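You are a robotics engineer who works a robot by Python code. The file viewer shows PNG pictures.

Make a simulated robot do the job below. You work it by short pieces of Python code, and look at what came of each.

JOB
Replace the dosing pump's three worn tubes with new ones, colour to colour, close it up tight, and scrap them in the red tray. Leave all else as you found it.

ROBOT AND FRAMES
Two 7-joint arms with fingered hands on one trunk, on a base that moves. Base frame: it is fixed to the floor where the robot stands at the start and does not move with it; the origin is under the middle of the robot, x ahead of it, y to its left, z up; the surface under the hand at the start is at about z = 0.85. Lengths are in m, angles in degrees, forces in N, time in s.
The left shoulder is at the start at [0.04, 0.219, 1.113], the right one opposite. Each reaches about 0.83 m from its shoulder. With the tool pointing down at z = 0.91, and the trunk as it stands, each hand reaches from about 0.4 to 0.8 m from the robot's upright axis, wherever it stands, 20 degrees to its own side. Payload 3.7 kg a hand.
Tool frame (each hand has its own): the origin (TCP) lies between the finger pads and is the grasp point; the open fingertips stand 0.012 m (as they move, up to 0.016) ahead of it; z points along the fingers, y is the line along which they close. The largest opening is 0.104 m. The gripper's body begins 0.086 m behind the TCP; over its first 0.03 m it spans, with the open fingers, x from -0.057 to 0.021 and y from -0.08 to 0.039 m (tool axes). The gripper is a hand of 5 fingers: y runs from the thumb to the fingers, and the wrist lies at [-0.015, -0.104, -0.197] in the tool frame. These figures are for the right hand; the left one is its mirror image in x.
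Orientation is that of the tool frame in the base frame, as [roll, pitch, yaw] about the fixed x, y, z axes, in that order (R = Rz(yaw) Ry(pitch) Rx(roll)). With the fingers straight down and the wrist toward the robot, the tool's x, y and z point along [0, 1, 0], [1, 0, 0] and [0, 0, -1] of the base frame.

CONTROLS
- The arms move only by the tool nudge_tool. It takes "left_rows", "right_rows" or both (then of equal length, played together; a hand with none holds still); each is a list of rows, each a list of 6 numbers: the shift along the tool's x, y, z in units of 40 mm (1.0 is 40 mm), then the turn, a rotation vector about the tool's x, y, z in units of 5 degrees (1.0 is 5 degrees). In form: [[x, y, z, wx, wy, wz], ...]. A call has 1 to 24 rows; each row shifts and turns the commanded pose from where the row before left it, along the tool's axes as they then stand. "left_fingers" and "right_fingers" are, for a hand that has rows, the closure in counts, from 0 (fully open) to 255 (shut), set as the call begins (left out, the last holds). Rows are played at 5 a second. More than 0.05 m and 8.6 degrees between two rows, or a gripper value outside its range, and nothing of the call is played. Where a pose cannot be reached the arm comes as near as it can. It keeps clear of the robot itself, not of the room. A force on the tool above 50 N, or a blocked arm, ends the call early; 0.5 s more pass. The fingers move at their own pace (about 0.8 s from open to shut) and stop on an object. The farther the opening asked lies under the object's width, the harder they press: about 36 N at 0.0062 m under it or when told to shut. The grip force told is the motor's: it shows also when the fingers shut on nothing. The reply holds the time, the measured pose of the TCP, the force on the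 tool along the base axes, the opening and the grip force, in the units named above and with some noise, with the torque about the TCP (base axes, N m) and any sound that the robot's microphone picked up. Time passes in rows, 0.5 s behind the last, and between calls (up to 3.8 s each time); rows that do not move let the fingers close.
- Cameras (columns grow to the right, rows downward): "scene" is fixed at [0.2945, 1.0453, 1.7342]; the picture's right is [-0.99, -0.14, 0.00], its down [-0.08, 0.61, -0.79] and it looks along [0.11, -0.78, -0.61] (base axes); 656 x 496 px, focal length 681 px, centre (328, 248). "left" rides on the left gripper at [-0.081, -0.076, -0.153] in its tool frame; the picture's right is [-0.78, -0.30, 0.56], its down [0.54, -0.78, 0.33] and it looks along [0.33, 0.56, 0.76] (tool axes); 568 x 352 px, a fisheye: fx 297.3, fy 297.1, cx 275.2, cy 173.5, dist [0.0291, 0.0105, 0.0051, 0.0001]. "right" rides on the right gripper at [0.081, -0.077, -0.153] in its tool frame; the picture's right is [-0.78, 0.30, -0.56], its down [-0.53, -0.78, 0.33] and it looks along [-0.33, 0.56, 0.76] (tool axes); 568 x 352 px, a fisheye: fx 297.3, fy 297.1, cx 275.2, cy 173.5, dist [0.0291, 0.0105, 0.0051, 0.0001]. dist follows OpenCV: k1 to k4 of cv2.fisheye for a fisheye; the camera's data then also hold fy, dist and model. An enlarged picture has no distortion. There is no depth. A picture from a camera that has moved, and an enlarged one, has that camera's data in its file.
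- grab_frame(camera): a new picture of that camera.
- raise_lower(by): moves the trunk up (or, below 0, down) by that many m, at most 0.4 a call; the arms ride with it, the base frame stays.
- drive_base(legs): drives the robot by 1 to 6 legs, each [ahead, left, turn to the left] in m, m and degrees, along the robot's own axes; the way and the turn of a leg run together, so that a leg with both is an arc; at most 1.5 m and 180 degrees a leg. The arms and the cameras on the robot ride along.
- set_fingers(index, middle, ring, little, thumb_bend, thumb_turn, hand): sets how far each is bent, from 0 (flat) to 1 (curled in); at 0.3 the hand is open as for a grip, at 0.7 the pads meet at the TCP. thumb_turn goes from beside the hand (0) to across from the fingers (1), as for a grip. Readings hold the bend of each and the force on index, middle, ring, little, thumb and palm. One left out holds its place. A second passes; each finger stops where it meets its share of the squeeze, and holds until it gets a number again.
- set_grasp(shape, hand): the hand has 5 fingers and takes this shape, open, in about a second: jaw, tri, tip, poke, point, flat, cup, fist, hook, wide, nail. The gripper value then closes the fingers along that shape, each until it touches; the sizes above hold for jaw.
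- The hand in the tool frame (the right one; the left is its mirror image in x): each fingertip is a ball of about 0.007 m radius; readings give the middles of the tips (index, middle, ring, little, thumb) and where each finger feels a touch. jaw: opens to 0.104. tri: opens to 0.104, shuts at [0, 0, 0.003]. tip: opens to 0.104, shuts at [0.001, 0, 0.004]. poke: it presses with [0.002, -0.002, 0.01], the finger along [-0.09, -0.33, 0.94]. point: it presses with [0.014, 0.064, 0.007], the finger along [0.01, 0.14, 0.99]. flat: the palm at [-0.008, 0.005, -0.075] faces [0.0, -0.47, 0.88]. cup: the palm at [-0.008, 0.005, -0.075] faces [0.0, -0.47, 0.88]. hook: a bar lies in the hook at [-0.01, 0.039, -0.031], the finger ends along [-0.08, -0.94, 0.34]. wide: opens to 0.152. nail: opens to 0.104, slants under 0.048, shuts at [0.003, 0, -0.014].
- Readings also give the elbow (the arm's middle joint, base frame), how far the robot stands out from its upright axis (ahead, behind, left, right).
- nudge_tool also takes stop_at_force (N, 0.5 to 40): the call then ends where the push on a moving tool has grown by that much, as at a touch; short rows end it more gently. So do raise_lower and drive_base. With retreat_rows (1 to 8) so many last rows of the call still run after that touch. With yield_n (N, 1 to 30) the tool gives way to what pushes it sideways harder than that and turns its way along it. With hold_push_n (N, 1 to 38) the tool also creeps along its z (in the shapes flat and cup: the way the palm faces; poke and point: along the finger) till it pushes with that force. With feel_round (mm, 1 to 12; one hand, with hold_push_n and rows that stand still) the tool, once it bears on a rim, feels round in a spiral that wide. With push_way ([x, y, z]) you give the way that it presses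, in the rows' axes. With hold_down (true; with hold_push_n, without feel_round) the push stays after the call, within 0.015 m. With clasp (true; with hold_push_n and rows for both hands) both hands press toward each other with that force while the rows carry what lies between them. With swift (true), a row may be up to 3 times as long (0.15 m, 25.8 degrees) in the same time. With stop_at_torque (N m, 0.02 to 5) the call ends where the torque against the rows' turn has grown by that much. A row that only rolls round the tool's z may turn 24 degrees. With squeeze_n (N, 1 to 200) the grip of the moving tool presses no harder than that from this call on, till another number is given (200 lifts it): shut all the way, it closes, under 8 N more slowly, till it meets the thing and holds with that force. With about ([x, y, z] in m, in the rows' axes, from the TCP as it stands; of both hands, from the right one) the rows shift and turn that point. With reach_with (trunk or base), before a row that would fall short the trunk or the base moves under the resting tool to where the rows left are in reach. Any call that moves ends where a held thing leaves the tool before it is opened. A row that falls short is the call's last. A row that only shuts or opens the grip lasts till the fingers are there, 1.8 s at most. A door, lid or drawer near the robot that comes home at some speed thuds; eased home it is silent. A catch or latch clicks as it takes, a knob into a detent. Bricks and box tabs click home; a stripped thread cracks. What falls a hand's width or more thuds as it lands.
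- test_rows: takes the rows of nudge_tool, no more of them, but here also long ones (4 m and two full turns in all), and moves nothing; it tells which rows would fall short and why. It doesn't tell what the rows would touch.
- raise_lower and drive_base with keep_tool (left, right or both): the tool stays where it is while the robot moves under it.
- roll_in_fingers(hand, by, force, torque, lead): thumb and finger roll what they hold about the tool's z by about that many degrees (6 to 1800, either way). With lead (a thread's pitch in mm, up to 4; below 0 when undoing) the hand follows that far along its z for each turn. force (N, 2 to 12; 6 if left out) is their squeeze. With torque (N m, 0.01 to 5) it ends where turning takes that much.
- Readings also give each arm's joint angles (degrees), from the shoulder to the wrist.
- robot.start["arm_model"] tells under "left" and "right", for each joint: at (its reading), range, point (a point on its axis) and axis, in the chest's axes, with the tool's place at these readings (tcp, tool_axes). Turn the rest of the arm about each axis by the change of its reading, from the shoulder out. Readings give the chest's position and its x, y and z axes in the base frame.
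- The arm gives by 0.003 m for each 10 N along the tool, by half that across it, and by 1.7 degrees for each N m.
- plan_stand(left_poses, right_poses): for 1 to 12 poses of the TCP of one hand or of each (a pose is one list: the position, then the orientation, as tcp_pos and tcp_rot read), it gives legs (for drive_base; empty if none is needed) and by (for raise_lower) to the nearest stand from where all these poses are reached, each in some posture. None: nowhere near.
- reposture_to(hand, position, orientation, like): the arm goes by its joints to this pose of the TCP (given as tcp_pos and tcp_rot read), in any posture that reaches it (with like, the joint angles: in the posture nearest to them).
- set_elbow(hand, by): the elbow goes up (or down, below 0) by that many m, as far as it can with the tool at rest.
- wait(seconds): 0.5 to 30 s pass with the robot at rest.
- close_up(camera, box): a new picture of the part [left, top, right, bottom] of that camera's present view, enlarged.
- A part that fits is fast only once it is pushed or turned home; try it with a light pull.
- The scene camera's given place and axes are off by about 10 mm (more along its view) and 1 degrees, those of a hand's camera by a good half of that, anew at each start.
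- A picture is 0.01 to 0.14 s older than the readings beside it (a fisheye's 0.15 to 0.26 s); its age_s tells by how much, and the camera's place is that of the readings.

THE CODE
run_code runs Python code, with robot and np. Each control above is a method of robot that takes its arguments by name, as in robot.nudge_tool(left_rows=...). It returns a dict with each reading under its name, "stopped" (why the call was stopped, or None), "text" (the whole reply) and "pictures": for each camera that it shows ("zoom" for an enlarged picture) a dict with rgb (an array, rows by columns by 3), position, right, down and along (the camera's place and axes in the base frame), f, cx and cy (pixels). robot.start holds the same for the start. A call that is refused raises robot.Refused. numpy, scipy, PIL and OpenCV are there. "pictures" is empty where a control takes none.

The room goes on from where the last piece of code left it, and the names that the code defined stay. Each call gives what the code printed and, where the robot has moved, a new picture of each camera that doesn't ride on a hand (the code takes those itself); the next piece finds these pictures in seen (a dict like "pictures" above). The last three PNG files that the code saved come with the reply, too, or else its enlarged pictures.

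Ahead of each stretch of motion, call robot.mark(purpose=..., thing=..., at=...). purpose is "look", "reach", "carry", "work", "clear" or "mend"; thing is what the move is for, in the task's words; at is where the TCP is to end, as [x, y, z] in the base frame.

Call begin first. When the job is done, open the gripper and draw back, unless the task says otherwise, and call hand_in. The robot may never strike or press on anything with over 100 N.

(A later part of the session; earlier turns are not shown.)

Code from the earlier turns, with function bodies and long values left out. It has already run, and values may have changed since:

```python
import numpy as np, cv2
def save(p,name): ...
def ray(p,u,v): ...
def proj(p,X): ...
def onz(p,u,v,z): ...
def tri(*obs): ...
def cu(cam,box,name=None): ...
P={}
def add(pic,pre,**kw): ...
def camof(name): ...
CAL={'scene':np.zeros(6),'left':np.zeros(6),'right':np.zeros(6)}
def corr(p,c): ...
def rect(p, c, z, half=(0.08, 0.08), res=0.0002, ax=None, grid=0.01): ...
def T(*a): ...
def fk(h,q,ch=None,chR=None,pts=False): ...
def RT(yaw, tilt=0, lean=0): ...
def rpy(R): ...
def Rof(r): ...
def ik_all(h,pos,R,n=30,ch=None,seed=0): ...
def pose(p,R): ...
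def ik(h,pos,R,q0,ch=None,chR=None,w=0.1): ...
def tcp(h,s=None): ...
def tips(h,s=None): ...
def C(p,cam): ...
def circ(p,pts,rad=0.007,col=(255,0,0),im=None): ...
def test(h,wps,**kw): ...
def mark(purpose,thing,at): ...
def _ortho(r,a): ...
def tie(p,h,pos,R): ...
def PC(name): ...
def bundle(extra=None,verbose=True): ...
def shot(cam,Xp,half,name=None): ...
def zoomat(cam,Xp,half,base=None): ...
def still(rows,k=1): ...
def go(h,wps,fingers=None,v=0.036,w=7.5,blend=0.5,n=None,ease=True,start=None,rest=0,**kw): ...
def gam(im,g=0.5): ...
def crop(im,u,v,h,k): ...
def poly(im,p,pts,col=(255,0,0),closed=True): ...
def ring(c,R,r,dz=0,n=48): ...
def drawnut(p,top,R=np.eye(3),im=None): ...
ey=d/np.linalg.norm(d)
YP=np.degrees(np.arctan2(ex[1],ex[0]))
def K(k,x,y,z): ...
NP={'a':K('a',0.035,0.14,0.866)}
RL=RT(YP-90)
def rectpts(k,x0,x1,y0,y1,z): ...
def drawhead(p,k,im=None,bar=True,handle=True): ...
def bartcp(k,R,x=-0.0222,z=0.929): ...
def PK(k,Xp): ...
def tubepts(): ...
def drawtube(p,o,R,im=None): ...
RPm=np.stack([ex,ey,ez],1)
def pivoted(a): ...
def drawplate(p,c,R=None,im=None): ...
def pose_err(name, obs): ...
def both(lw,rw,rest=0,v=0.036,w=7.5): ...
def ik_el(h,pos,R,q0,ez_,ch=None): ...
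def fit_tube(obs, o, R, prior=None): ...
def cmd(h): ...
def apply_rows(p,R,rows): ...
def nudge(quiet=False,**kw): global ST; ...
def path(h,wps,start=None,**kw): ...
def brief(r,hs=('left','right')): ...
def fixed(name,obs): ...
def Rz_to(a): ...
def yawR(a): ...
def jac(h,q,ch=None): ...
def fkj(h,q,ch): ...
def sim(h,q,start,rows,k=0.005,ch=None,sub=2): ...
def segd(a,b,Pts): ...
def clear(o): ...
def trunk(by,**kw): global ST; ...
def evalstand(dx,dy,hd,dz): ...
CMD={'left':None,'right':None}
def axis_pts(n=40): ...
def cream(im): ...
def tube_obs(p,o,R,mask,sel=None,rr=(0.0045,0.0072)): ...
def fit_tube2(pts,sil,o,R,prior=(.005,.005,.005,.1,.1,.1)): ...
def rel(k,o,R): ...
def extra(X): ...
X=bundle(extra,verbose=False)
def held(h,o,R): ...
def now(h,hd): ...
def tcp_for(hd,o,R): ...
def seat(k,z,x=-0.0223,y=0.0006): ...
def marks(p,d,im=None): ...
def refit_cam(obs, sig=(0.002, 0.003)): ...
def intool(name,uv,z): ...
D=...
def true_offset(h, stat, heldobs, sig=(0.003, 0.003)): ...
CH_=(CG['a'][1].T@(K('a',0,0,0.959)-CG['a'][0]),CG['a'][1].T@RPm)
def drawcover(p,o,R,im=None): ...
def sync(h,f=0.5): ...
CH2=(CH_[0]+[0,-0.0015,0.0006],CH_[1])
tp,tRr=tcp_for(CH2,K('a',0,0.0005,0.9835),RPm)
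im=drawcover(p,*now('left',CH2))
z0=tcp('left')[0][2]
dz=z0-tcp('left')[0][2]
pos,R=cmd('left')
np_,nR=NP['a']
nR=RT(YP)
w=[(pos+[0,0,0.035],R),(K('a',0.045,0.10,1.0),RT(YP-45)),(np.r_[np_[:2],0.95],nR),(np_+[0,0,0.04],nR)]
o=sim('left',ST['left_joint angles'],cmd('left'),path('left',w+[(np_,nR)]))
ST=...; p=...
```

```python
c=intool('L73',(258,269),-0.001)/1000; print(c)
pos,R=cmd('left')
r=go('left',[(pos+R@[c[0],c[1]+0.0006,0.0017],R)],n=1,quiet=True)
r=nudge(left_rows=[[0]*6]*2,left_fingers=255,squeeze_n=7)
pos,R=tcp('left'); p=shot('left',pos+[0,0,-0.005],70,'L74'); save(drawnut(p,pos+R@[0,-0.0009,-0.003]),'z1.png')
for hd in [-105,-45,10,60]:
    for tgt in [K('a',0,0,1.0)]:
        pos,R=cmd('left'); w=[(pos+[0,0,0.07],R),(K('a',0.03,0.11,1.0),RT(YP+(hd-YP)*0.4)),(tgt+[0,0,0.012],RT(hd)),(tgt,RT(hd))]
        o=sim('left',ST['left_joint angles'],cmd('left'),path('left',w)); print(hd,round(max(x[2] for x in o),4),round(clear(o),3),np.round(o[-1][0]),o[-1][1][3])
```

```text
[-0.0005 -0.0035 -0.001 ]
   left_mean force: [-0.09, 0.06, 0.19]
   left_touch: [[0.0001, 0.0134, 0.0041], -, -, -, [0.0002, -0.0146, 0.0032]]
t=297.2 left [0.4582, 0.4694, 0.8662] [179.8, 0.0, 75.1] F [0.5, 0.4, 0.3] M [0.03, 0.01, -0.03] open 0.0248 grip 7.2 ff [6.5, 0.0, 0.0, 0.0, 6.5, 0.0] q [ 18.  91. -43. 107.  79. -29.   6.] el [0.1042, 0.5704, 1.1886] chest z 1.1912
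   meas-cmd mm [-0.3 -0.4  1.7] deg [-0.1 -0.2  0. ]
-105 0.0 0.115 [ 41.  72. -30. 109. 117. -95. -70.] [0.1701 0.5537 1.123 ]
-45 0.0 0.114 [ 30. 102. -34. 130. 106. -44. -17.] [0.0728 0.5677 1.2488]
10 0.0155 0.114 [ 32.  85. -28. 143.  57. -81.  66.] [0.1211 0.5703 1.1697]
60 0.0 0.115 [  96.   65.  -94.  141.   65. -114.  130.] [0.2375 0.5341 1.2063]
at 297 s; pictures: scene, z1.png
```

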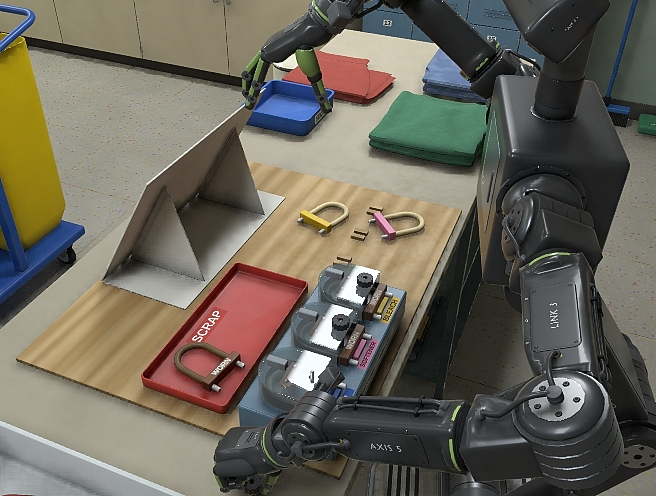

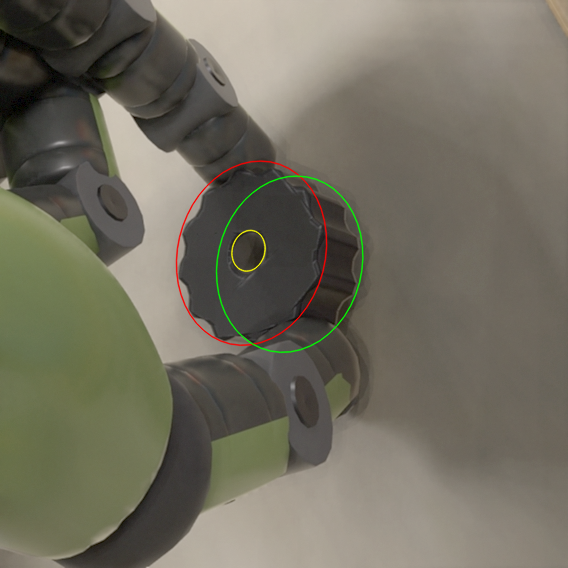

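```python
sync('left',0.5)
pos,R=cmd('left'); RN=RT(-45); NH=np.array([0.0,-0.0007,-0.003])
STUD=K('a',0,0.0005,0.973)
tg=np.r_[STUD[:2],0.9985]-RN@[NH[0],NH[1],0]
w=[(pos+[0,0,0.07],R),(K('a',0.03,0.11,1.005),RT(-27)),(tg+[0,0,0.014],RN),(tg,RN)]
mark('carry','thumb nut of the soap head',np.r_[STUD[:2],0.977])
r=go('left',w,v=0.03,rest=2)
pos,R=tcp('left')
p=shot('left',K('a',-0.005,-0.02,0.96),125,'L75'); save(marks(p,D,im=drawnut(p,pos+R@NH,im=gam(p['rgb'],0.8))),'z1.png')
p=shot('left',K('a',0.0,0.0,0.982),50,'L76'); im=drawnut(p,pos+R@NH); poly(im,p,ring(X['a_stud'],np.eye(3),0.002)); poly(im,p,ring(K('a',0,0.0005,0.959),np.eye(3),0.004)); save(im,'z2.png'); print(proj(p,[pos+R@NH,X['a_stud']]))
P['S75']=cu('scene',[280,335,350,388]); save(drawnut(PC('S75'),pos+R@NH),'z3.png')
```

```text
left_mean force: [-0.22, -0.08, -0.35]
   left_touch: [[0.0001, 0.0127, 0.0038], -, -, -, [0.0004, -0.015, 0.003]]
t=300.2 left [0.3915, 0.3418, 0.9989] [179.9, -0.1, 45.0] F [-0.5, -0.1, -0.2] M [-0.01, -0.01, 0.03] open 0.0241 grip 7.1 ff [6.5, 0.0, 0.1, 0.0, 6.4, 0.0] q [ 31. 100. -35. 130. 104. -45. -16.] el [0.0766, 0.5719, 1.2404] chest z 1.1893
   meas-cmd mm [-0.1 -0.2  0.4] deg [-0.  -0.1 -0. ]
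a_lNR (420, 306); a_lNL (325, 461); b_knob (354, 9); b_pinL (279, 50); b_bFL (363, 157); b_bNL (397, 170); b_lNL (482, 203); box_NL (301, 531); box_FL (75, 297); a_stud (197, 281); a_wRi (312, 229); a_wRo (317, 220); a_wRib (328, 240); a_lFR (386, 284); a_kkFR (339, 298); a_kkNR (356, 308); a_wLi (213, 393); a_wLo (207, 402); a_wLob (230, 403); a_lFL (296, 435); a_kkNL (299, 402); a_kkFL (282, 386); 
[[188.75   230.114 ]
 [314.555  269.6521]]
at 300 s; pictures: scene, z1.png, z2.png, z3.png
```

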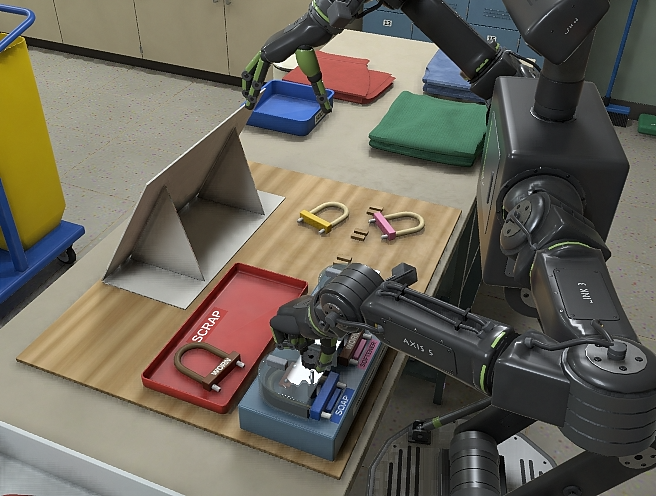

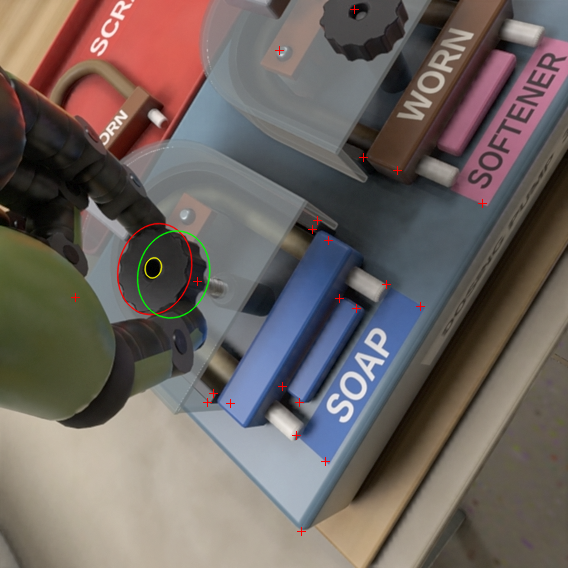

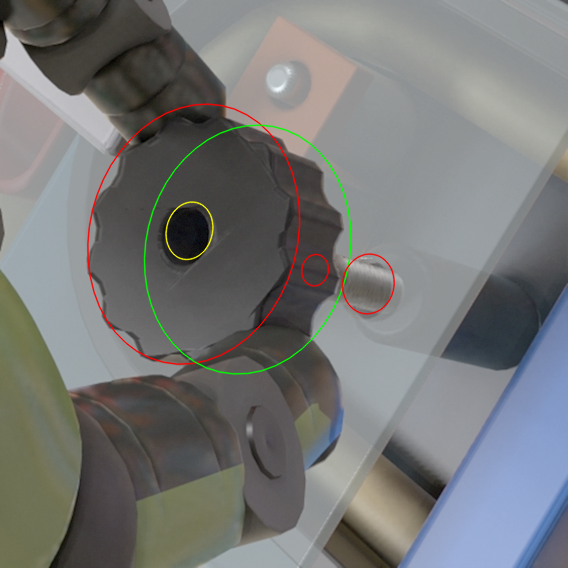

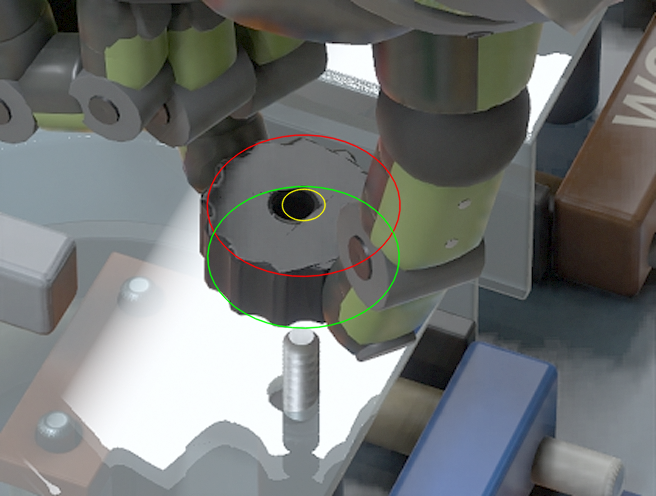

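```python
x=refit_cam([('L75',X['a_lNR'],423,308),('L75',X['a_lNL'],326,462),('L75',X['b_knob'],359,12),('L75',X['b_pinL'],282,52),('L75',X['b_lNL'],484,205),('L75',X['box_NL'],303,531),('L76',X['a_pinR'],279,77)])
nt,e=tri((corr(P['L76'],CAL['left']+x),187,234),(PC('S75'),294,205)); print(PK('a',nt),e, proj(PC('S75'),STUD))
d=np.r_[(STUD-nt)[:2],0]; print(d)
pos,R=cmd('left'); z0=tcp('left')[0][2]
if np.linalg.norm(d)<0.003:
    r=go('left',[(pos+d+[0,0,-0.004],R)],n=2,quiet=True)
    r=go('left',[(pos+d+[0,0,-0.026],R)],v=0.003,ease=False,stop_at_force=2.0)
    print('sank',z0-tcp('left')[0][2])
P['S77']=cu('scene',[280,335,350,388],'z3.png')
```

```text
cam corr [-1.2 -1.  -0.4 -1.1  0.3 -1.9] rms 0.6
[   1.2    1.  1002. ] [9.64080906202104e-05, 9.640809062019379e-05] [[302.1354 333.4281]]
[-0.0013 -0.0001  0.    ]
STOPPED: stopped in row 8 (left hand): the force on the tool changed by as much as was asked; the commanded pose now lies on the row's line, as far along as the tool got
   left_touch: [[0.0003, 0.0142, 0.0046], -, -, -, [0.0002, -0.0142, 0.0029]]
t=303.0 left [0.3896, 0.3414, 0.9757] [180.0, -0.1, 44.9] F [0.1, -0.1, -0.1] M [-0.02, -0.01, -0.02] open 0.0253 grip 6.8 ff [6.9, 0.1, 0.1, 0.0, 7.2, 0.0] q [ 29. 100. -38. 130. 101. -42. -16.] el [0.0767, 0.5683, 1.2376] chest z 1.1893
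sank 0.0232
at 303 s; pictures: scene, z3.png
```

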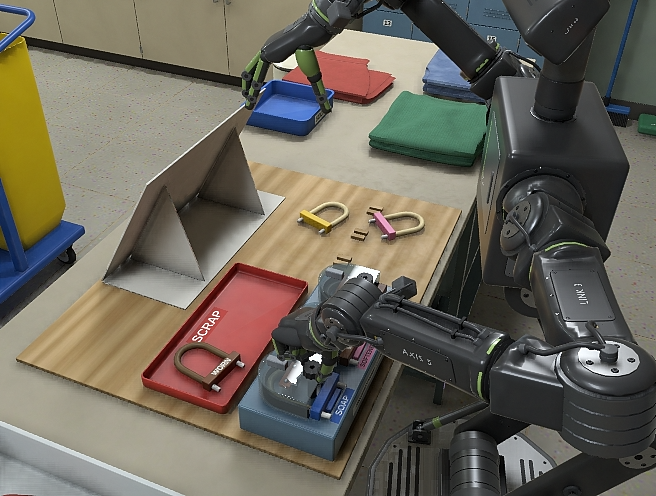

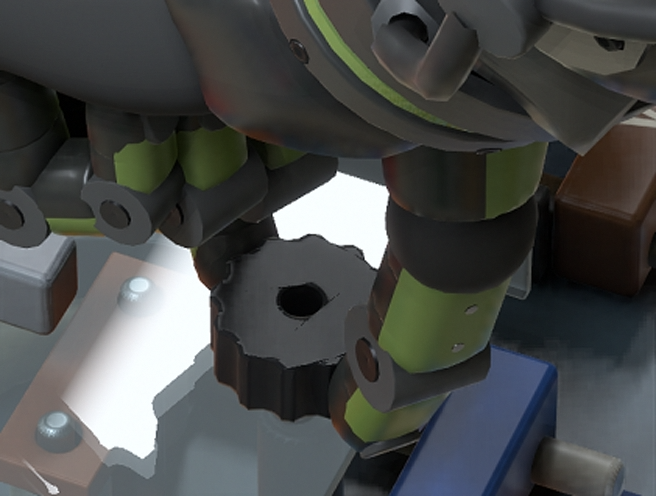

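```python
def roll(h,**kw):
    global ST
    ST=r=robot.roll_in_fingers(hand=h,**kw); CMD[h]=None; brief(r,[h]); return r
mark('work','thumb nut of the soap head',np.r_[STUD[:2],0.9735])
r=roll('left',by=1800,force=8,lead=0.8,torque=0.3)
P['S78']=cu('scene',[280,335,350,388]); save(drawnut(PC('S78'),K('a',0,0.0003,0.9764)),'z2.png')
p=shot('left',X['a_knob']+[0,0,-0.005],70,'L78'); save(circ(p,tips('left'),im=drawnut(p,K('a',0,0.0003,0.9764))),'z1.png')
```

```text
>> fingers rolled: 1111.0
>> strokes: 30
t=362.3 left [0.3894, 0.3413, 0.9751] [180.0, -0.1, 44.9] F [0.1, 0.7, 0.2] M [0.0, 0.02, 0.0] open 0.0264 grip 0.0 ff [0.1, 0.1, 0.1, 0.1, 0.1, 0.1] q [ 29. 100. -38. 130. 101. -41. -16.] el [0.0784, 0.5704, 1.2379] chest z 1.1893
at 362 s; pictures: scene, z2.png, z1.png
```

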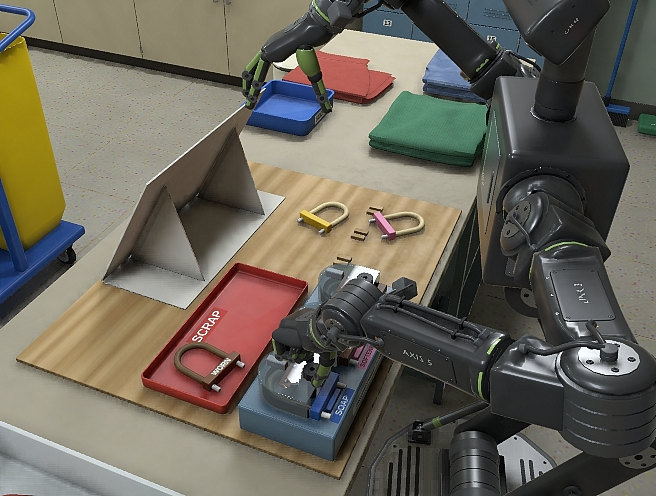

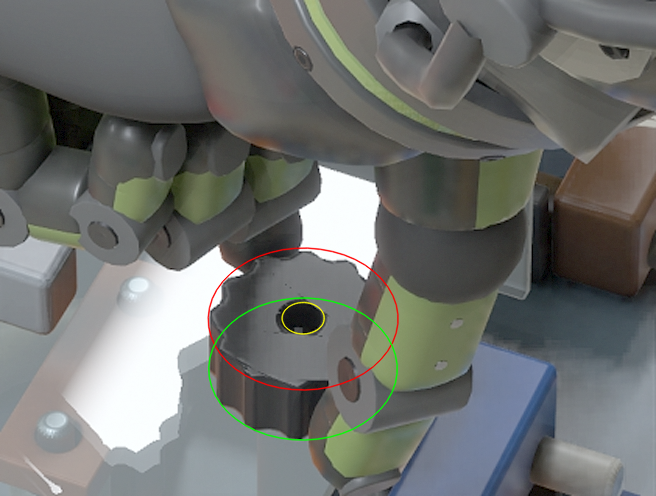

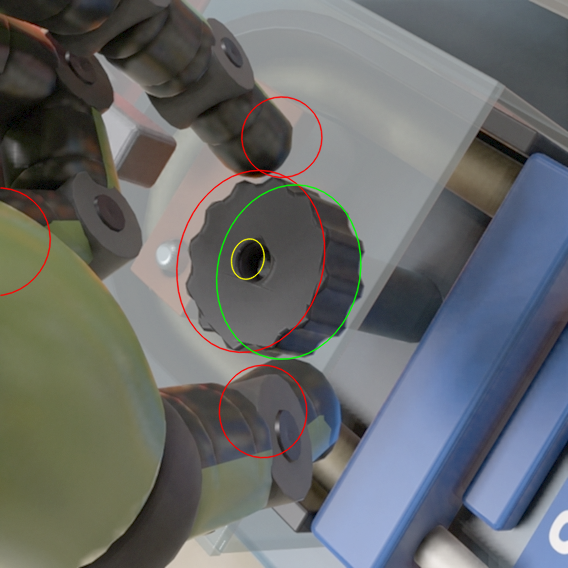

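```python
r=roll('left',by=720,force=8,lead=0.8,torque=0.3)
P['S79']=cu('scene',[280,335,350,388]); save(drawnut(PC('S79'),K('a',0,0.0003,0.9764)),'z2.png')
p=shot('left',X['a_knob']+[0,0,-0.005],70,'L79'); save(circ(p,tips('left'),im=drawnut(p,K('a',0,0.0003,0.9764))),'z1.png')
```

```text
left_mean force: [0.47, 0.04, -0.22]
>> fingers rolled: 599.0
>> strokes: 17
t=429.4 left [0.4001, 0.3521, 0.9836] [179.2, -0.1, -108.0] F [-0.1, -0.1, -0.2] M [-0.01, 0.04, -0.02] open 0.0503 grip 0.1 ff [0.0, 0.0, 0.1, 0.0, 0.2, 0.0] q [ 101.   55. -105.  103.  114. -115. -148.] el [0.2815, 0.5019, 1.2219] chest z 1.1863
at 429 s; pictures: scene, z2.png, z1.png
```

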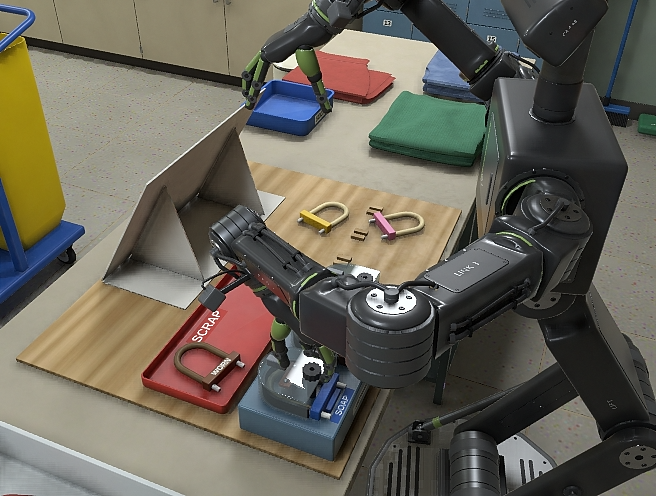

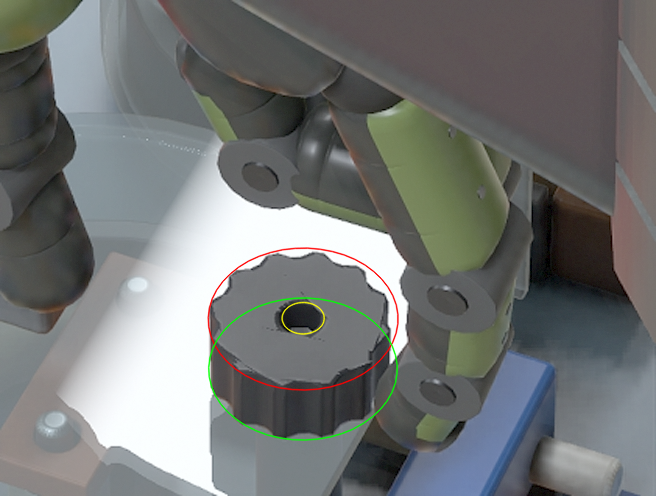

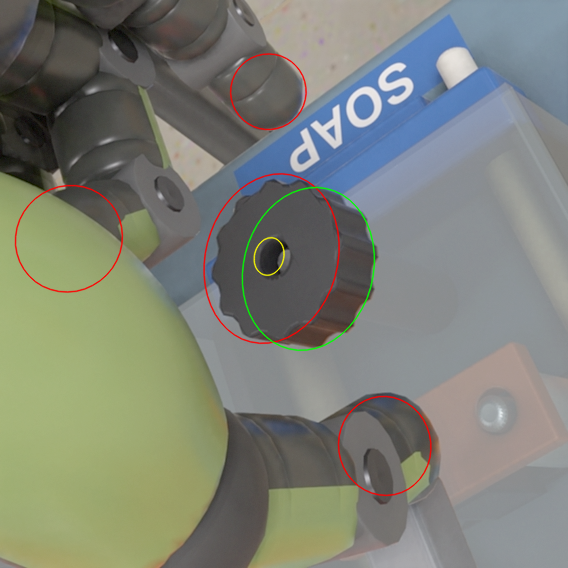

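```python
print([l for l in ST['text'].split('\n') if not l.startswith(('left_','right_'))])
CH=np.array(ST['chest position']); CHR=np.array(ST['chest axes']).T
NA=K('a',0,0.0004,0.9738)
w=[(NA+[0,0,0.006],RT(-160)),(NA,RT(-95))]
o=sim('left',ST['left_joint angles'],cmd('left'),path('left',w+[(NA,RT(-135))]))
for x in o[::2]: print(np.round(x[0]),round(x[2],4),x[1][3])
```

```text
['clock: 429.4', 'trunk travel left (down, up): [-0.426, 0.045]', 'robot x, y, heading: [0.0397, 0.0315, 0.3]', 'stands out: [0.514, 0.326, 0.541, 0.315]', 'chest position: [0.0477, 0.0373, 1.1863]', 'chest axes: [[1.0, 0.0, -0.0022], [0.0, 1.0, -0.0015], [0.0022, 0.0015, 1.0]]', 'fingers rolled: 599.0', 'strokes: 17']
[ 100.   55. -105.  102.  115. -115. -146.] 0.0 [0.2817 0.5032 1.2185]
[ 100.   57. -104.  100.  119. -111. -136.] 0.0 [0.273  0.5102 1.2149]
[  99.   60. -103.  100.  123. -107. -126.] 0.0 [0.2599 0.5196 1.2111]
[  99.   64. -103.  100.  126. -101. -116.] 0.0 [0.2436 0.5299 1.2074]
[  98.   68. -102.  101.  128.  -96. -106.] 0.0 [0.2245 0.5402 1.2036]
[  98.   72. -102.  103.  128.  -89.  -96.] 0.0 [0.2025 0.55   1.1999]
[  98.   77. -101.  106.  128.  -82.  -86.] 0.0 [0.1782 0.5585 1.1963]
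[  97.   81. -101.  110.  126.  -75.  -76.] 0.0 [0.1551 0.5646 1.1931]
[  96.   78. -100.  107.  127.  -80.  -83.] 0.0 [0.1704 0.5608 1.194 ]
[ 95.  74. -99. 104. 128. -87. -93.] 0.0 [0.1952 0.5529 1.1953]
[  95.   70.  -98.  102.  127.  -93. -101.] 0.0 [0.2147 0.545  1.1957]
at 429 s; pictures: none, as the robot has not moved
```

```python
mark('mend','thumb nut of the soap head',NA)
r=go('left',w,rest=2)
p=shot('left',X['a_knob']+[0,0,-0.005],70,'L80'); save(circ(p,tips('left'),im=drawnut(p,K('a',0,0.0003,0.9764))),'z1.png')
P['S80']=cu('scene',[280,335,350,388],'z2.png'); print(r['left_fingertips'])
```

```text
left_mean force: [0.01, -0.18, 0.02]
t=433.3 left [0.3906, 0.3422, 0.9741] [-179.9, -0.3, -4.8] F [-0.3, 0.2, 0.1] M [0.0, -0.02, -0.03] open 0.0504 grip 0.0 ff [0.1, 0.1, 0.0, 0.0, 0.0, 0.0] q [ 102.   82. -105.  112.  125.  -72.  -73.] el [0.1461, 0.5674, 1.1937] chest z 1.1867
   meas-cmd mm [-0.5 -0.2  0.3] deg [ 0.1 -0.3  0.2]
[[-0.0002, 0.0327, 0.0045], [0.0079, -0.0037, -0.0478], [0.0245, -0.0069, -0.0556], [0.0366, -0.0077, -0.0621], [0.0003, -0.0335, 0.003]]
at 433 s; pictures: scene, z1.png, z2.png
```

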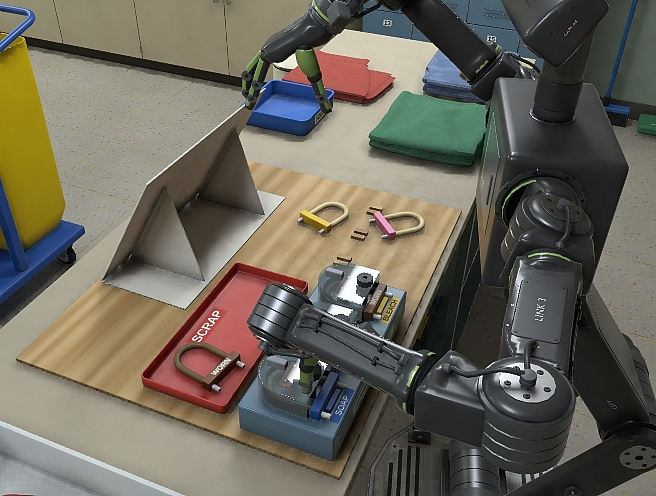

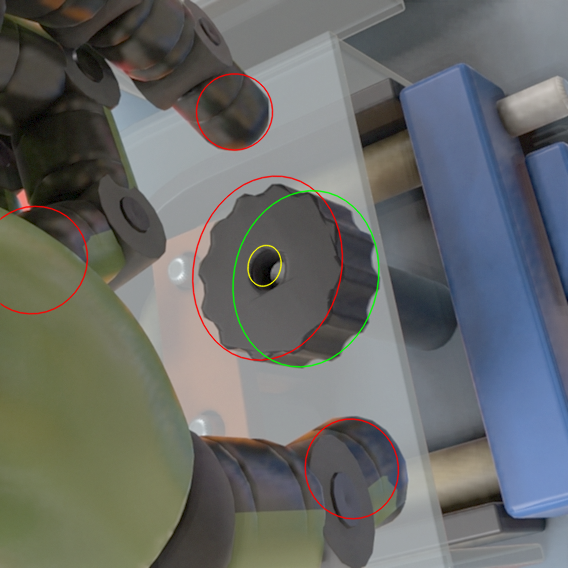

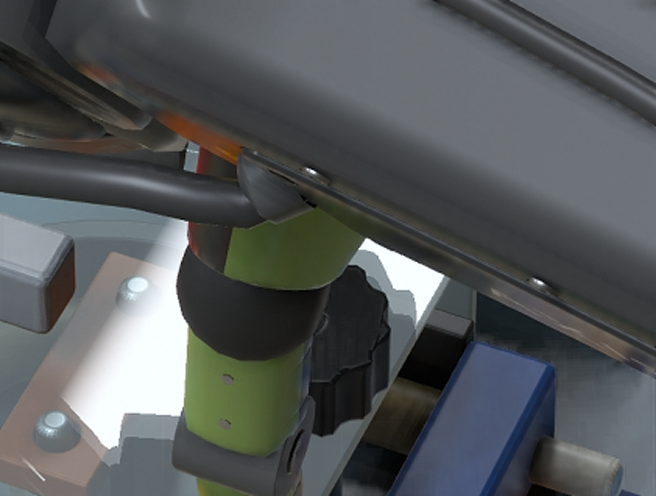

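```python
mark('work','thumb nut of the soap head',NA)
r=nudge(left_rows=[[0]*6],left_fingers=255,squeeze_n=22)
a=cu('scene',[280,335,350,388])['rgb']
r=nudge(left_rows=[[0,0,0,0,0,0.6]]*10,stop_at_torque=0.3); print(r['left_fingertips'])
b=cu('scene',[280,335,350,388])['rgb']
save(gam(np.hstack([cv2.resize(x[230:470,240:460],None,fx=2.5,fy=2.5) for x in (P['S80']['rgb'],a,b)]),0.6),'z1.png')
p=shot('left',X['a_knob']+[0,0,-0.005],70,'L81'); save(circ(p,tips('left'),im=drawnut(p,K('a',0,0.0003,0.9764))),'z2.png')
```

```text
left_mean force: [-0.05, 0.22, 0.09]
   left_touch: [[-0.0018, 0.0131, 0.0039], -, -, -, [0.0002, -0.0151, 0.0029]]
t=434.8 left [0.391, 0.343, 0.9718] [-179.8, -0.4, -4.9] F [1.4, 0.6, 0.7] M [-0.04, 0.0, 0.09] open 0.0247 grip 20.3 ff [13.0, 0.0, 0.1, 0.1, 15.5, 0.0] q [ 101.   82. -105.  112.  125.  -72.  -73.] el [0.1461, 0.5674, 1.1937] chest z 1.1866
   meas-cmd mm [-0.1  0.6 -2. ] deg [ 0.2 -0.4  0.1]
   left_touch: [[-0.0012, 0.0105, 0.0027], -, -, -, [-0.0052, -0.0111, 0.0015]]
t=437.3 left [0.3863, 0.3437, 0.9721] [179.8, 0.1, -34.5] F [-9.0, 4.4, 0.3] M [-0.05, 0.02, 0.15] open 0.0184 grip 22.1 ff [18.0, 0.1, 0.0, 0.0, 23.1, 0.0] q [  98.   72. -104.  104.  128.  -87.  -96.] el [0.1994, 0.5508, 1.203] chest z 1.1904
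   meas-cmd mm [-4.8  1.3 -1.7] deg [-0.1  0.2  0.5]
[[-0.0006, 0.014, 0.0029], [0.0084, -0.0036, -0.0595], [0.0257, -0.0042, -0.0653], [0.0364, -0.006, -0.0695], [-0.0094, -0.0139, 0.0016]]
at 437 s; pictures: scene, z1.png, z2.png
```

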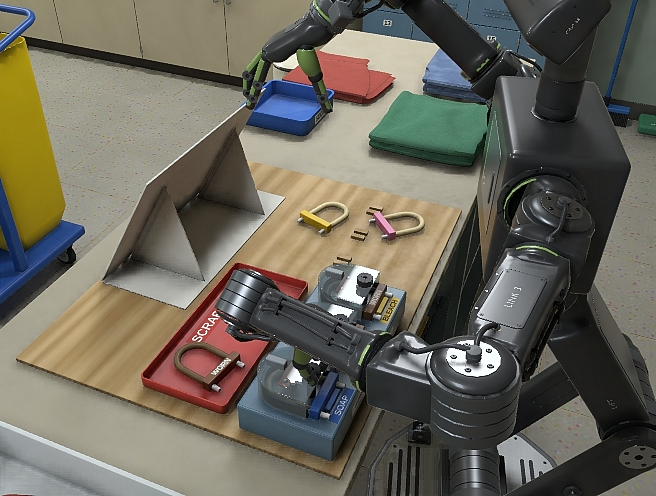

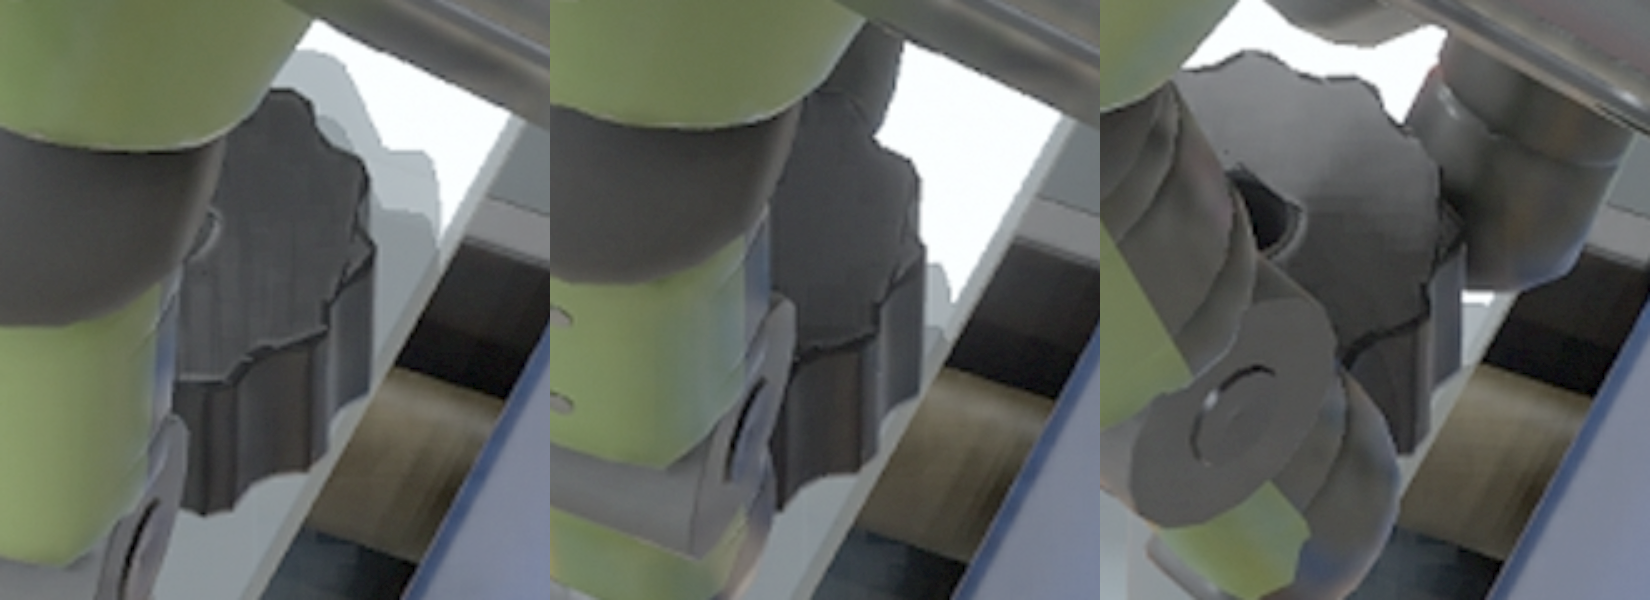

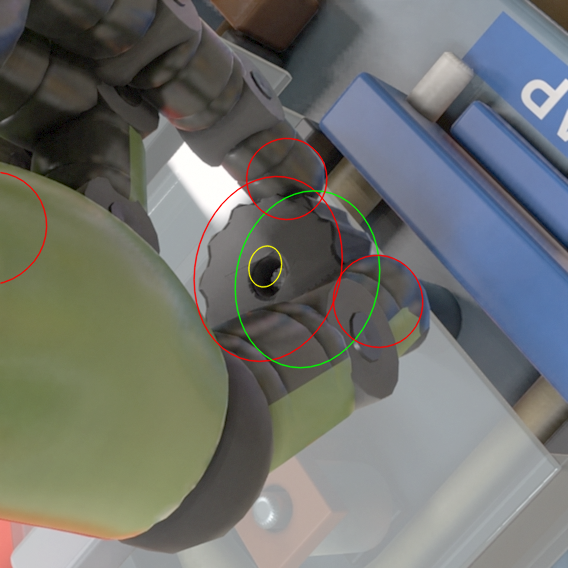

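```python
mark('clear','thumb nut of the soap head',NA+[0,0,0.06])
r=nudge(left_rows=[[0]*6],left_fingers=130)
ST=robot.set_grasp(shape='tip',hand='right')
RR=RT(YP+90)
NC=K('c',0,0,0.974)
lw=[(NA+[0,0,0.04],RT(-125)),(K('a',0.03,0.05,1.07),RT(-110))]
rw=[(np.array([0.37,0.11,1.12]),RT(45)),(NC+[0,0,0.05],RT(60))]
a,b=both(lw,rw,rest=2)
o=sim('right',ST['right_joint angles'],cmd('right'),b+path('right',[(NC,RT(60)),(NC,RT(100))],start=(NC+[0,0,0.05],RT(60)))); print(max(x[2] for x in o),clear(o))
for x in o[::3]: print(np.round(x[0]),x[1][3],x[1][5])
print(robot.test_rows(left_rows=a,right_rows=b)['text'])
```

```text
left_mean force: [-4.34, 2.93, 0.55]
t=439.6 left [0.388, 0.3434, 0.9722] [179.7, 0.1, -34.5] F [0.7, -0.1, 0.0] M [-0.01, 0.01, -0.01] open 0.0513 grip 0.0 ff [0.0, 0.1, 0.0, 0.0, 0.0, 0.1] q [  98.   73. -104.  104.  128.  -87.  -96.] el [0.1971, 0.5532, 1.2014] chest z 1.1904
   meas-cmd mm [-3.1  1.  -1.6] deg [-0.2  0.3  0.5]
0.13509465184150773 0.17877795100438237
[ 126.   11.  -80.   93.  -90.   98. -101.] [ 0.3376 -0.2273  1.3796] [0.3581 0.0553 1.4561]
[ 119.   16.  -79.  111.  -93.   87. -106.] [ 0.3558 -0.2546  1.3425] [0.3257 0.0336 1.3893]
[ 110.   18.  -80.  124.  -99.   76. -114.] [ 0.3739 -0.2653  1.2971] [0.3043 0.019  1.3183]
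[ 100.   18.  -88.  131. -112.   68. -118.] [ 0.3895 -0.2604  1.2442] [0.2916 0.0162 1.2345]
[  99.   17.  -89.  131. -114.   67. -118.] [ 0.3908 -0.2592  1.238 ] [0.2903 0.0162 1.2251]
[  93.   18.  -96.  131. -121.   61. -124.] [ 0.3929 -0.2643  1.2047] [0.3005 0.0128 1.1756]
[  95.   21.  -98.  125. -104.   48. -156.] [ 0.3886 -0.2777  1.2127] [0.3378 0.009  1.1751]
[ 146.  -15. -147.  120. -105.  -26. -135.] [ 0.2715 -0.0939  1.4324] [0.3625 0.0139 1.1751]
every row is in reach
left fingertips at the last pose, as now bent (base frame): [[0.421, 0.352, 1.066], [0.441, 0.383, 1.117], [0.457, 0.38, 1.127], [0.468, 0.377, 1.133], [0.443, 0.414, 1.067]]
right fingertips at the last pose, as now bent (base frame): [[0.36, 0.169, 1.024], [0.337, 0.111, 1.073], [0.349, 0.101, 1.078], [0.359, 0.094, 1.084], [0.301, 0.067, 1.024]]
at 441 s; pictures: scene
```

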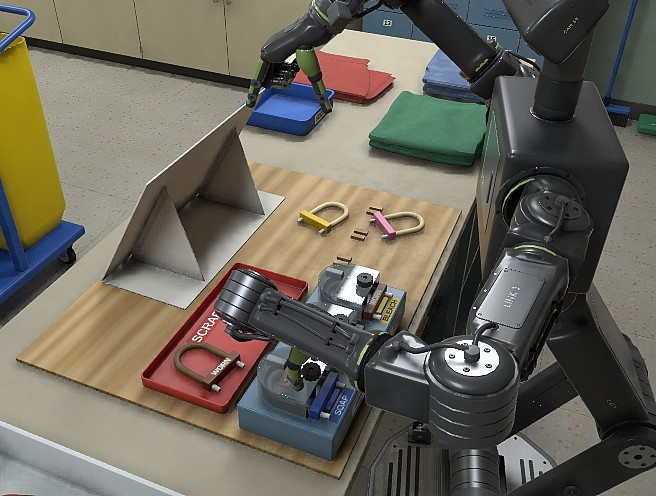

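```python
RC=RT(45)
rw=[(np.array([0.36,0.11,1.12]),RT(35)),(NC+[0,0,0.05],RC)]
a,b=both(lw,rw,rest=2)
mark('reach','thumb nut of the bleach head',NC)
r=nudge(left_rows=a,right_rows=b,right_fingers=140)
DC={k:X[k] for k in X if k[:2] in('b_','c_') or k[:4]=='box_'}
p=shot('right',K('c',0.0,0.01,0.95),125,'R82'); save(marks(p,DC,im=circ(p,tips('right'),im=gam(p['rgb'],0.8))),'z1.png')
P['S82']=cu('scene',[245,340,365,430],'z2.png')
```

```text
left_mean force: [-0.12, -0.04, 0.27]
   right_mean force: [0.06, -0.01, -0.16]
t=444.0 left [0.433, 0.3819, 1.07] [-179.8, -0.1, -20.0] F [-0.1, -1.0, 0.2] M [0.03, -0.02, 0.0] open 0.0508 grip 0.0 ff [0.1, 0.0, 0.1, 0.0, 0.0, 0.0] q [106.  72. -96.  91. 132. -98. -85.] el [0.2019, 0.5475, 1.2227] chest z 1.1904
t=444.0 right [0.3313, 0.1194, 1.0239] [-179.7, 0.1, 135.1] F [-1.0, 0.4, -0.3] M [0.0, 0.0, 0.01] open 0.0446 grip 0.1 ff [0.1, 0.0, 0.0, 0.0, 0.0, 0.0] q [ 102.   12.  -92.  132. -117.   75.  -98.] el [0.3918, -0.2277, 1.2571] chest z 1.1904
   meas-cmd mm [ 0.2 -0.7  0. ] deg [ 0.2 -0.2  0. ]
   meas-cmd mm [-0.8 -2.2 -0.1] deg [-0.3  0.1  0.1]
b_knob (328, 17); b_pinR (372, 80); b_pinL (366, 28); b_hFR (444, 56); b_hFL (442, 39); b_hNR (397, 46); b_hNL (395, 28); b_bFR (272, 126); b_bNR (243, 121); b_lNR (173, 118); c_knob (351, 261); c_pinR (398, 300); c_bFR (285, 378); c_bNR (252, 380); c_bFL (276, 192); c_bNL (245, 190); c_lNR (172, 376); c_lNL (173, 210); c_pinL (390, 234); box_NR (161, 450); box_FR (462, 382);
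at 444 s; pictures: scene, z1.png, z2.png
```

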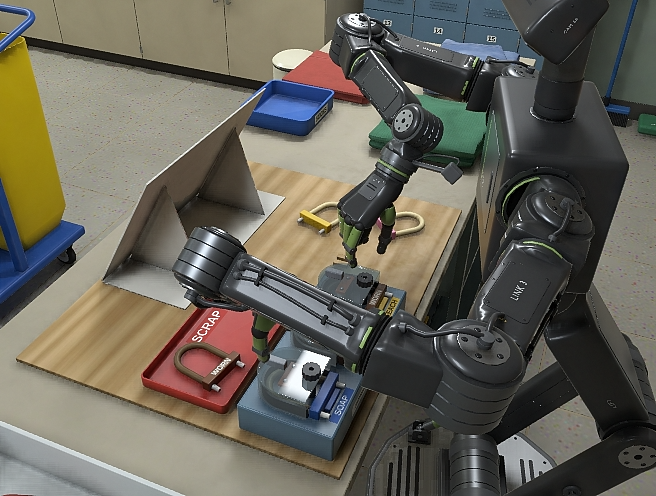

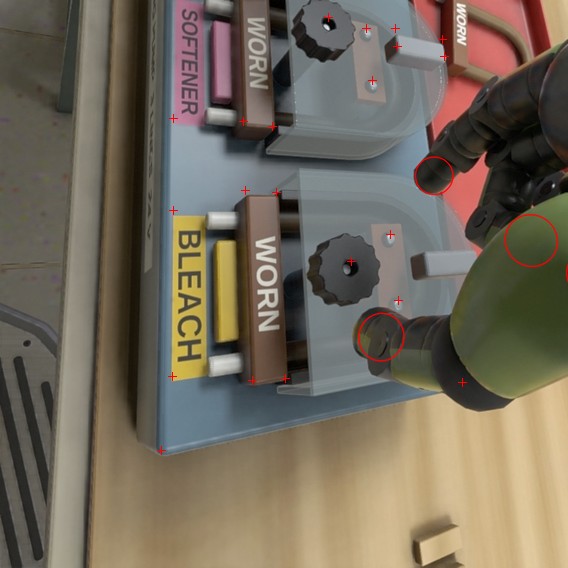

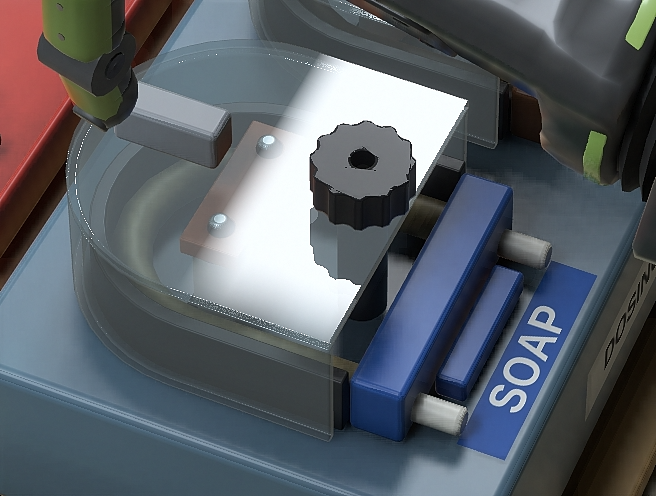

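```python
P['S83a']=cu('scene',[230,250,420,460]); P['S83c']=cu('scene',[310,250,420,333]); P['S83s']=cu('scene',[250,340,370,430])
def shift(a,b,u,v,h=14):
    A=cv2.cvtColor(a['rgb'],cv2.COLOR_RGB2GRAY).astype(np.float32); B=cv2.cvtColor(b['rgb'],cv2.COLOR_RGB2GRAY).astype(np.float32)
    t=A[v-h:v+h,u-h:u+h]; s=B[max(0,v-h-14):v+h+14,max(0,u-h-14):u+h+14]; m=cv2.matchTemplate(s,t,cv2.TM_CCOEFF_NORMED); _,mx,_,(i,j)=cv2.minMaxLoc(m)
    def sub(l,c,r): return 0.5*(l-r)/(l-2*c+r)
    try: di=sub(m[j,i-1],m[j,i],m[j,i+1]); dj=sub(m[j-1,i],m[j,i],m[j+1,i])
    except IndexError: di=dj=0
    return np.array([i+di+max(0,u-h-14)-(u-h),j+dj+max(0,v-h-14)-(v-h)]),round(mx,2)
for n0,n1,pts in [('S_soap','S83s',[(500,380),(480,440),(545,290)]),('S_bl','S83c',[(500,320),(460,410),(570,250),(400,280)]),('S_all','S83a',[(349,447),(124,372),(515,100),(90,380),(285,80)])]:
    for u,v in pts:
        d,mx=shift(P[n0],P[n1],u,v); z=0.9185
        print(n0,(u,v),np.round(d,1),mx,np.round(1000*(onz(PC(n1),u+d[0],v+d[1],z)-onz(PC(n0),u,v,z)),1),np.round(onz(PC(n0),u,v,z),3))
save(P['S83a'],'z1.png'); save(P['S83c'],'z2.png')
```

```text
S_soap (500, 380) [-4.9 -0.5] 0.93 [1.3 0.  0. ] [0.344 0.363 0.918]
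S_soap (480, 440) [  0. -11.] 0.97 [ 0.4 -3.7  0. ] [0.347 0.384 0.918]
S_soap (545, 290) [-8.2  0.8] 0.81 [ 2.2  0.6 -0. ] [0.335 0.329 0.918]
S_bl (500, 320) [-1.1  0.5] 0.94 [ 0.3  0.3 -0. ] [0.279 0.116 0.919]
S_bl (460, 410) [13.   7.1] 0.28 [-3.9  2.4  0. ] [0.288 0.156 0.918]
S_bl (570, 250) [-0.4  1. ] 0.95 [0.1 0.5 0. ] [0.259 0.081 0.918]
S_bl (400, 280) [-1.2  0.2] 0.97 [0.4 0.2 0. ] [0.31  0.102 0.918]
S_all (349, 447) [-1.  -4.2] 0.94 [ 1.  -2.9  0. ] [0.348 0.418 0.918]
S_all (124, 372) [-1.9 -0.8] 0.96 [ 1.3 -0.5  0. ] [0.496 0.381 0.918]
S_all (515, 100) [-0.2  0.2] 0.96 [ 0.1  0.2 -0. ] [0.262 0.083 0.919]
S_all (90, 380) [-0.4 -0.1] 0.98 [ 0.2 -0.1  0. ] [0.516 0.391 0.918]
S_all (285, 80) [7.9 1.4] 0.43 [-6.3  0.7 -0. ] [0.439 0.086 0.919]
at 444 s; pictures: z1.png, z2.png
```

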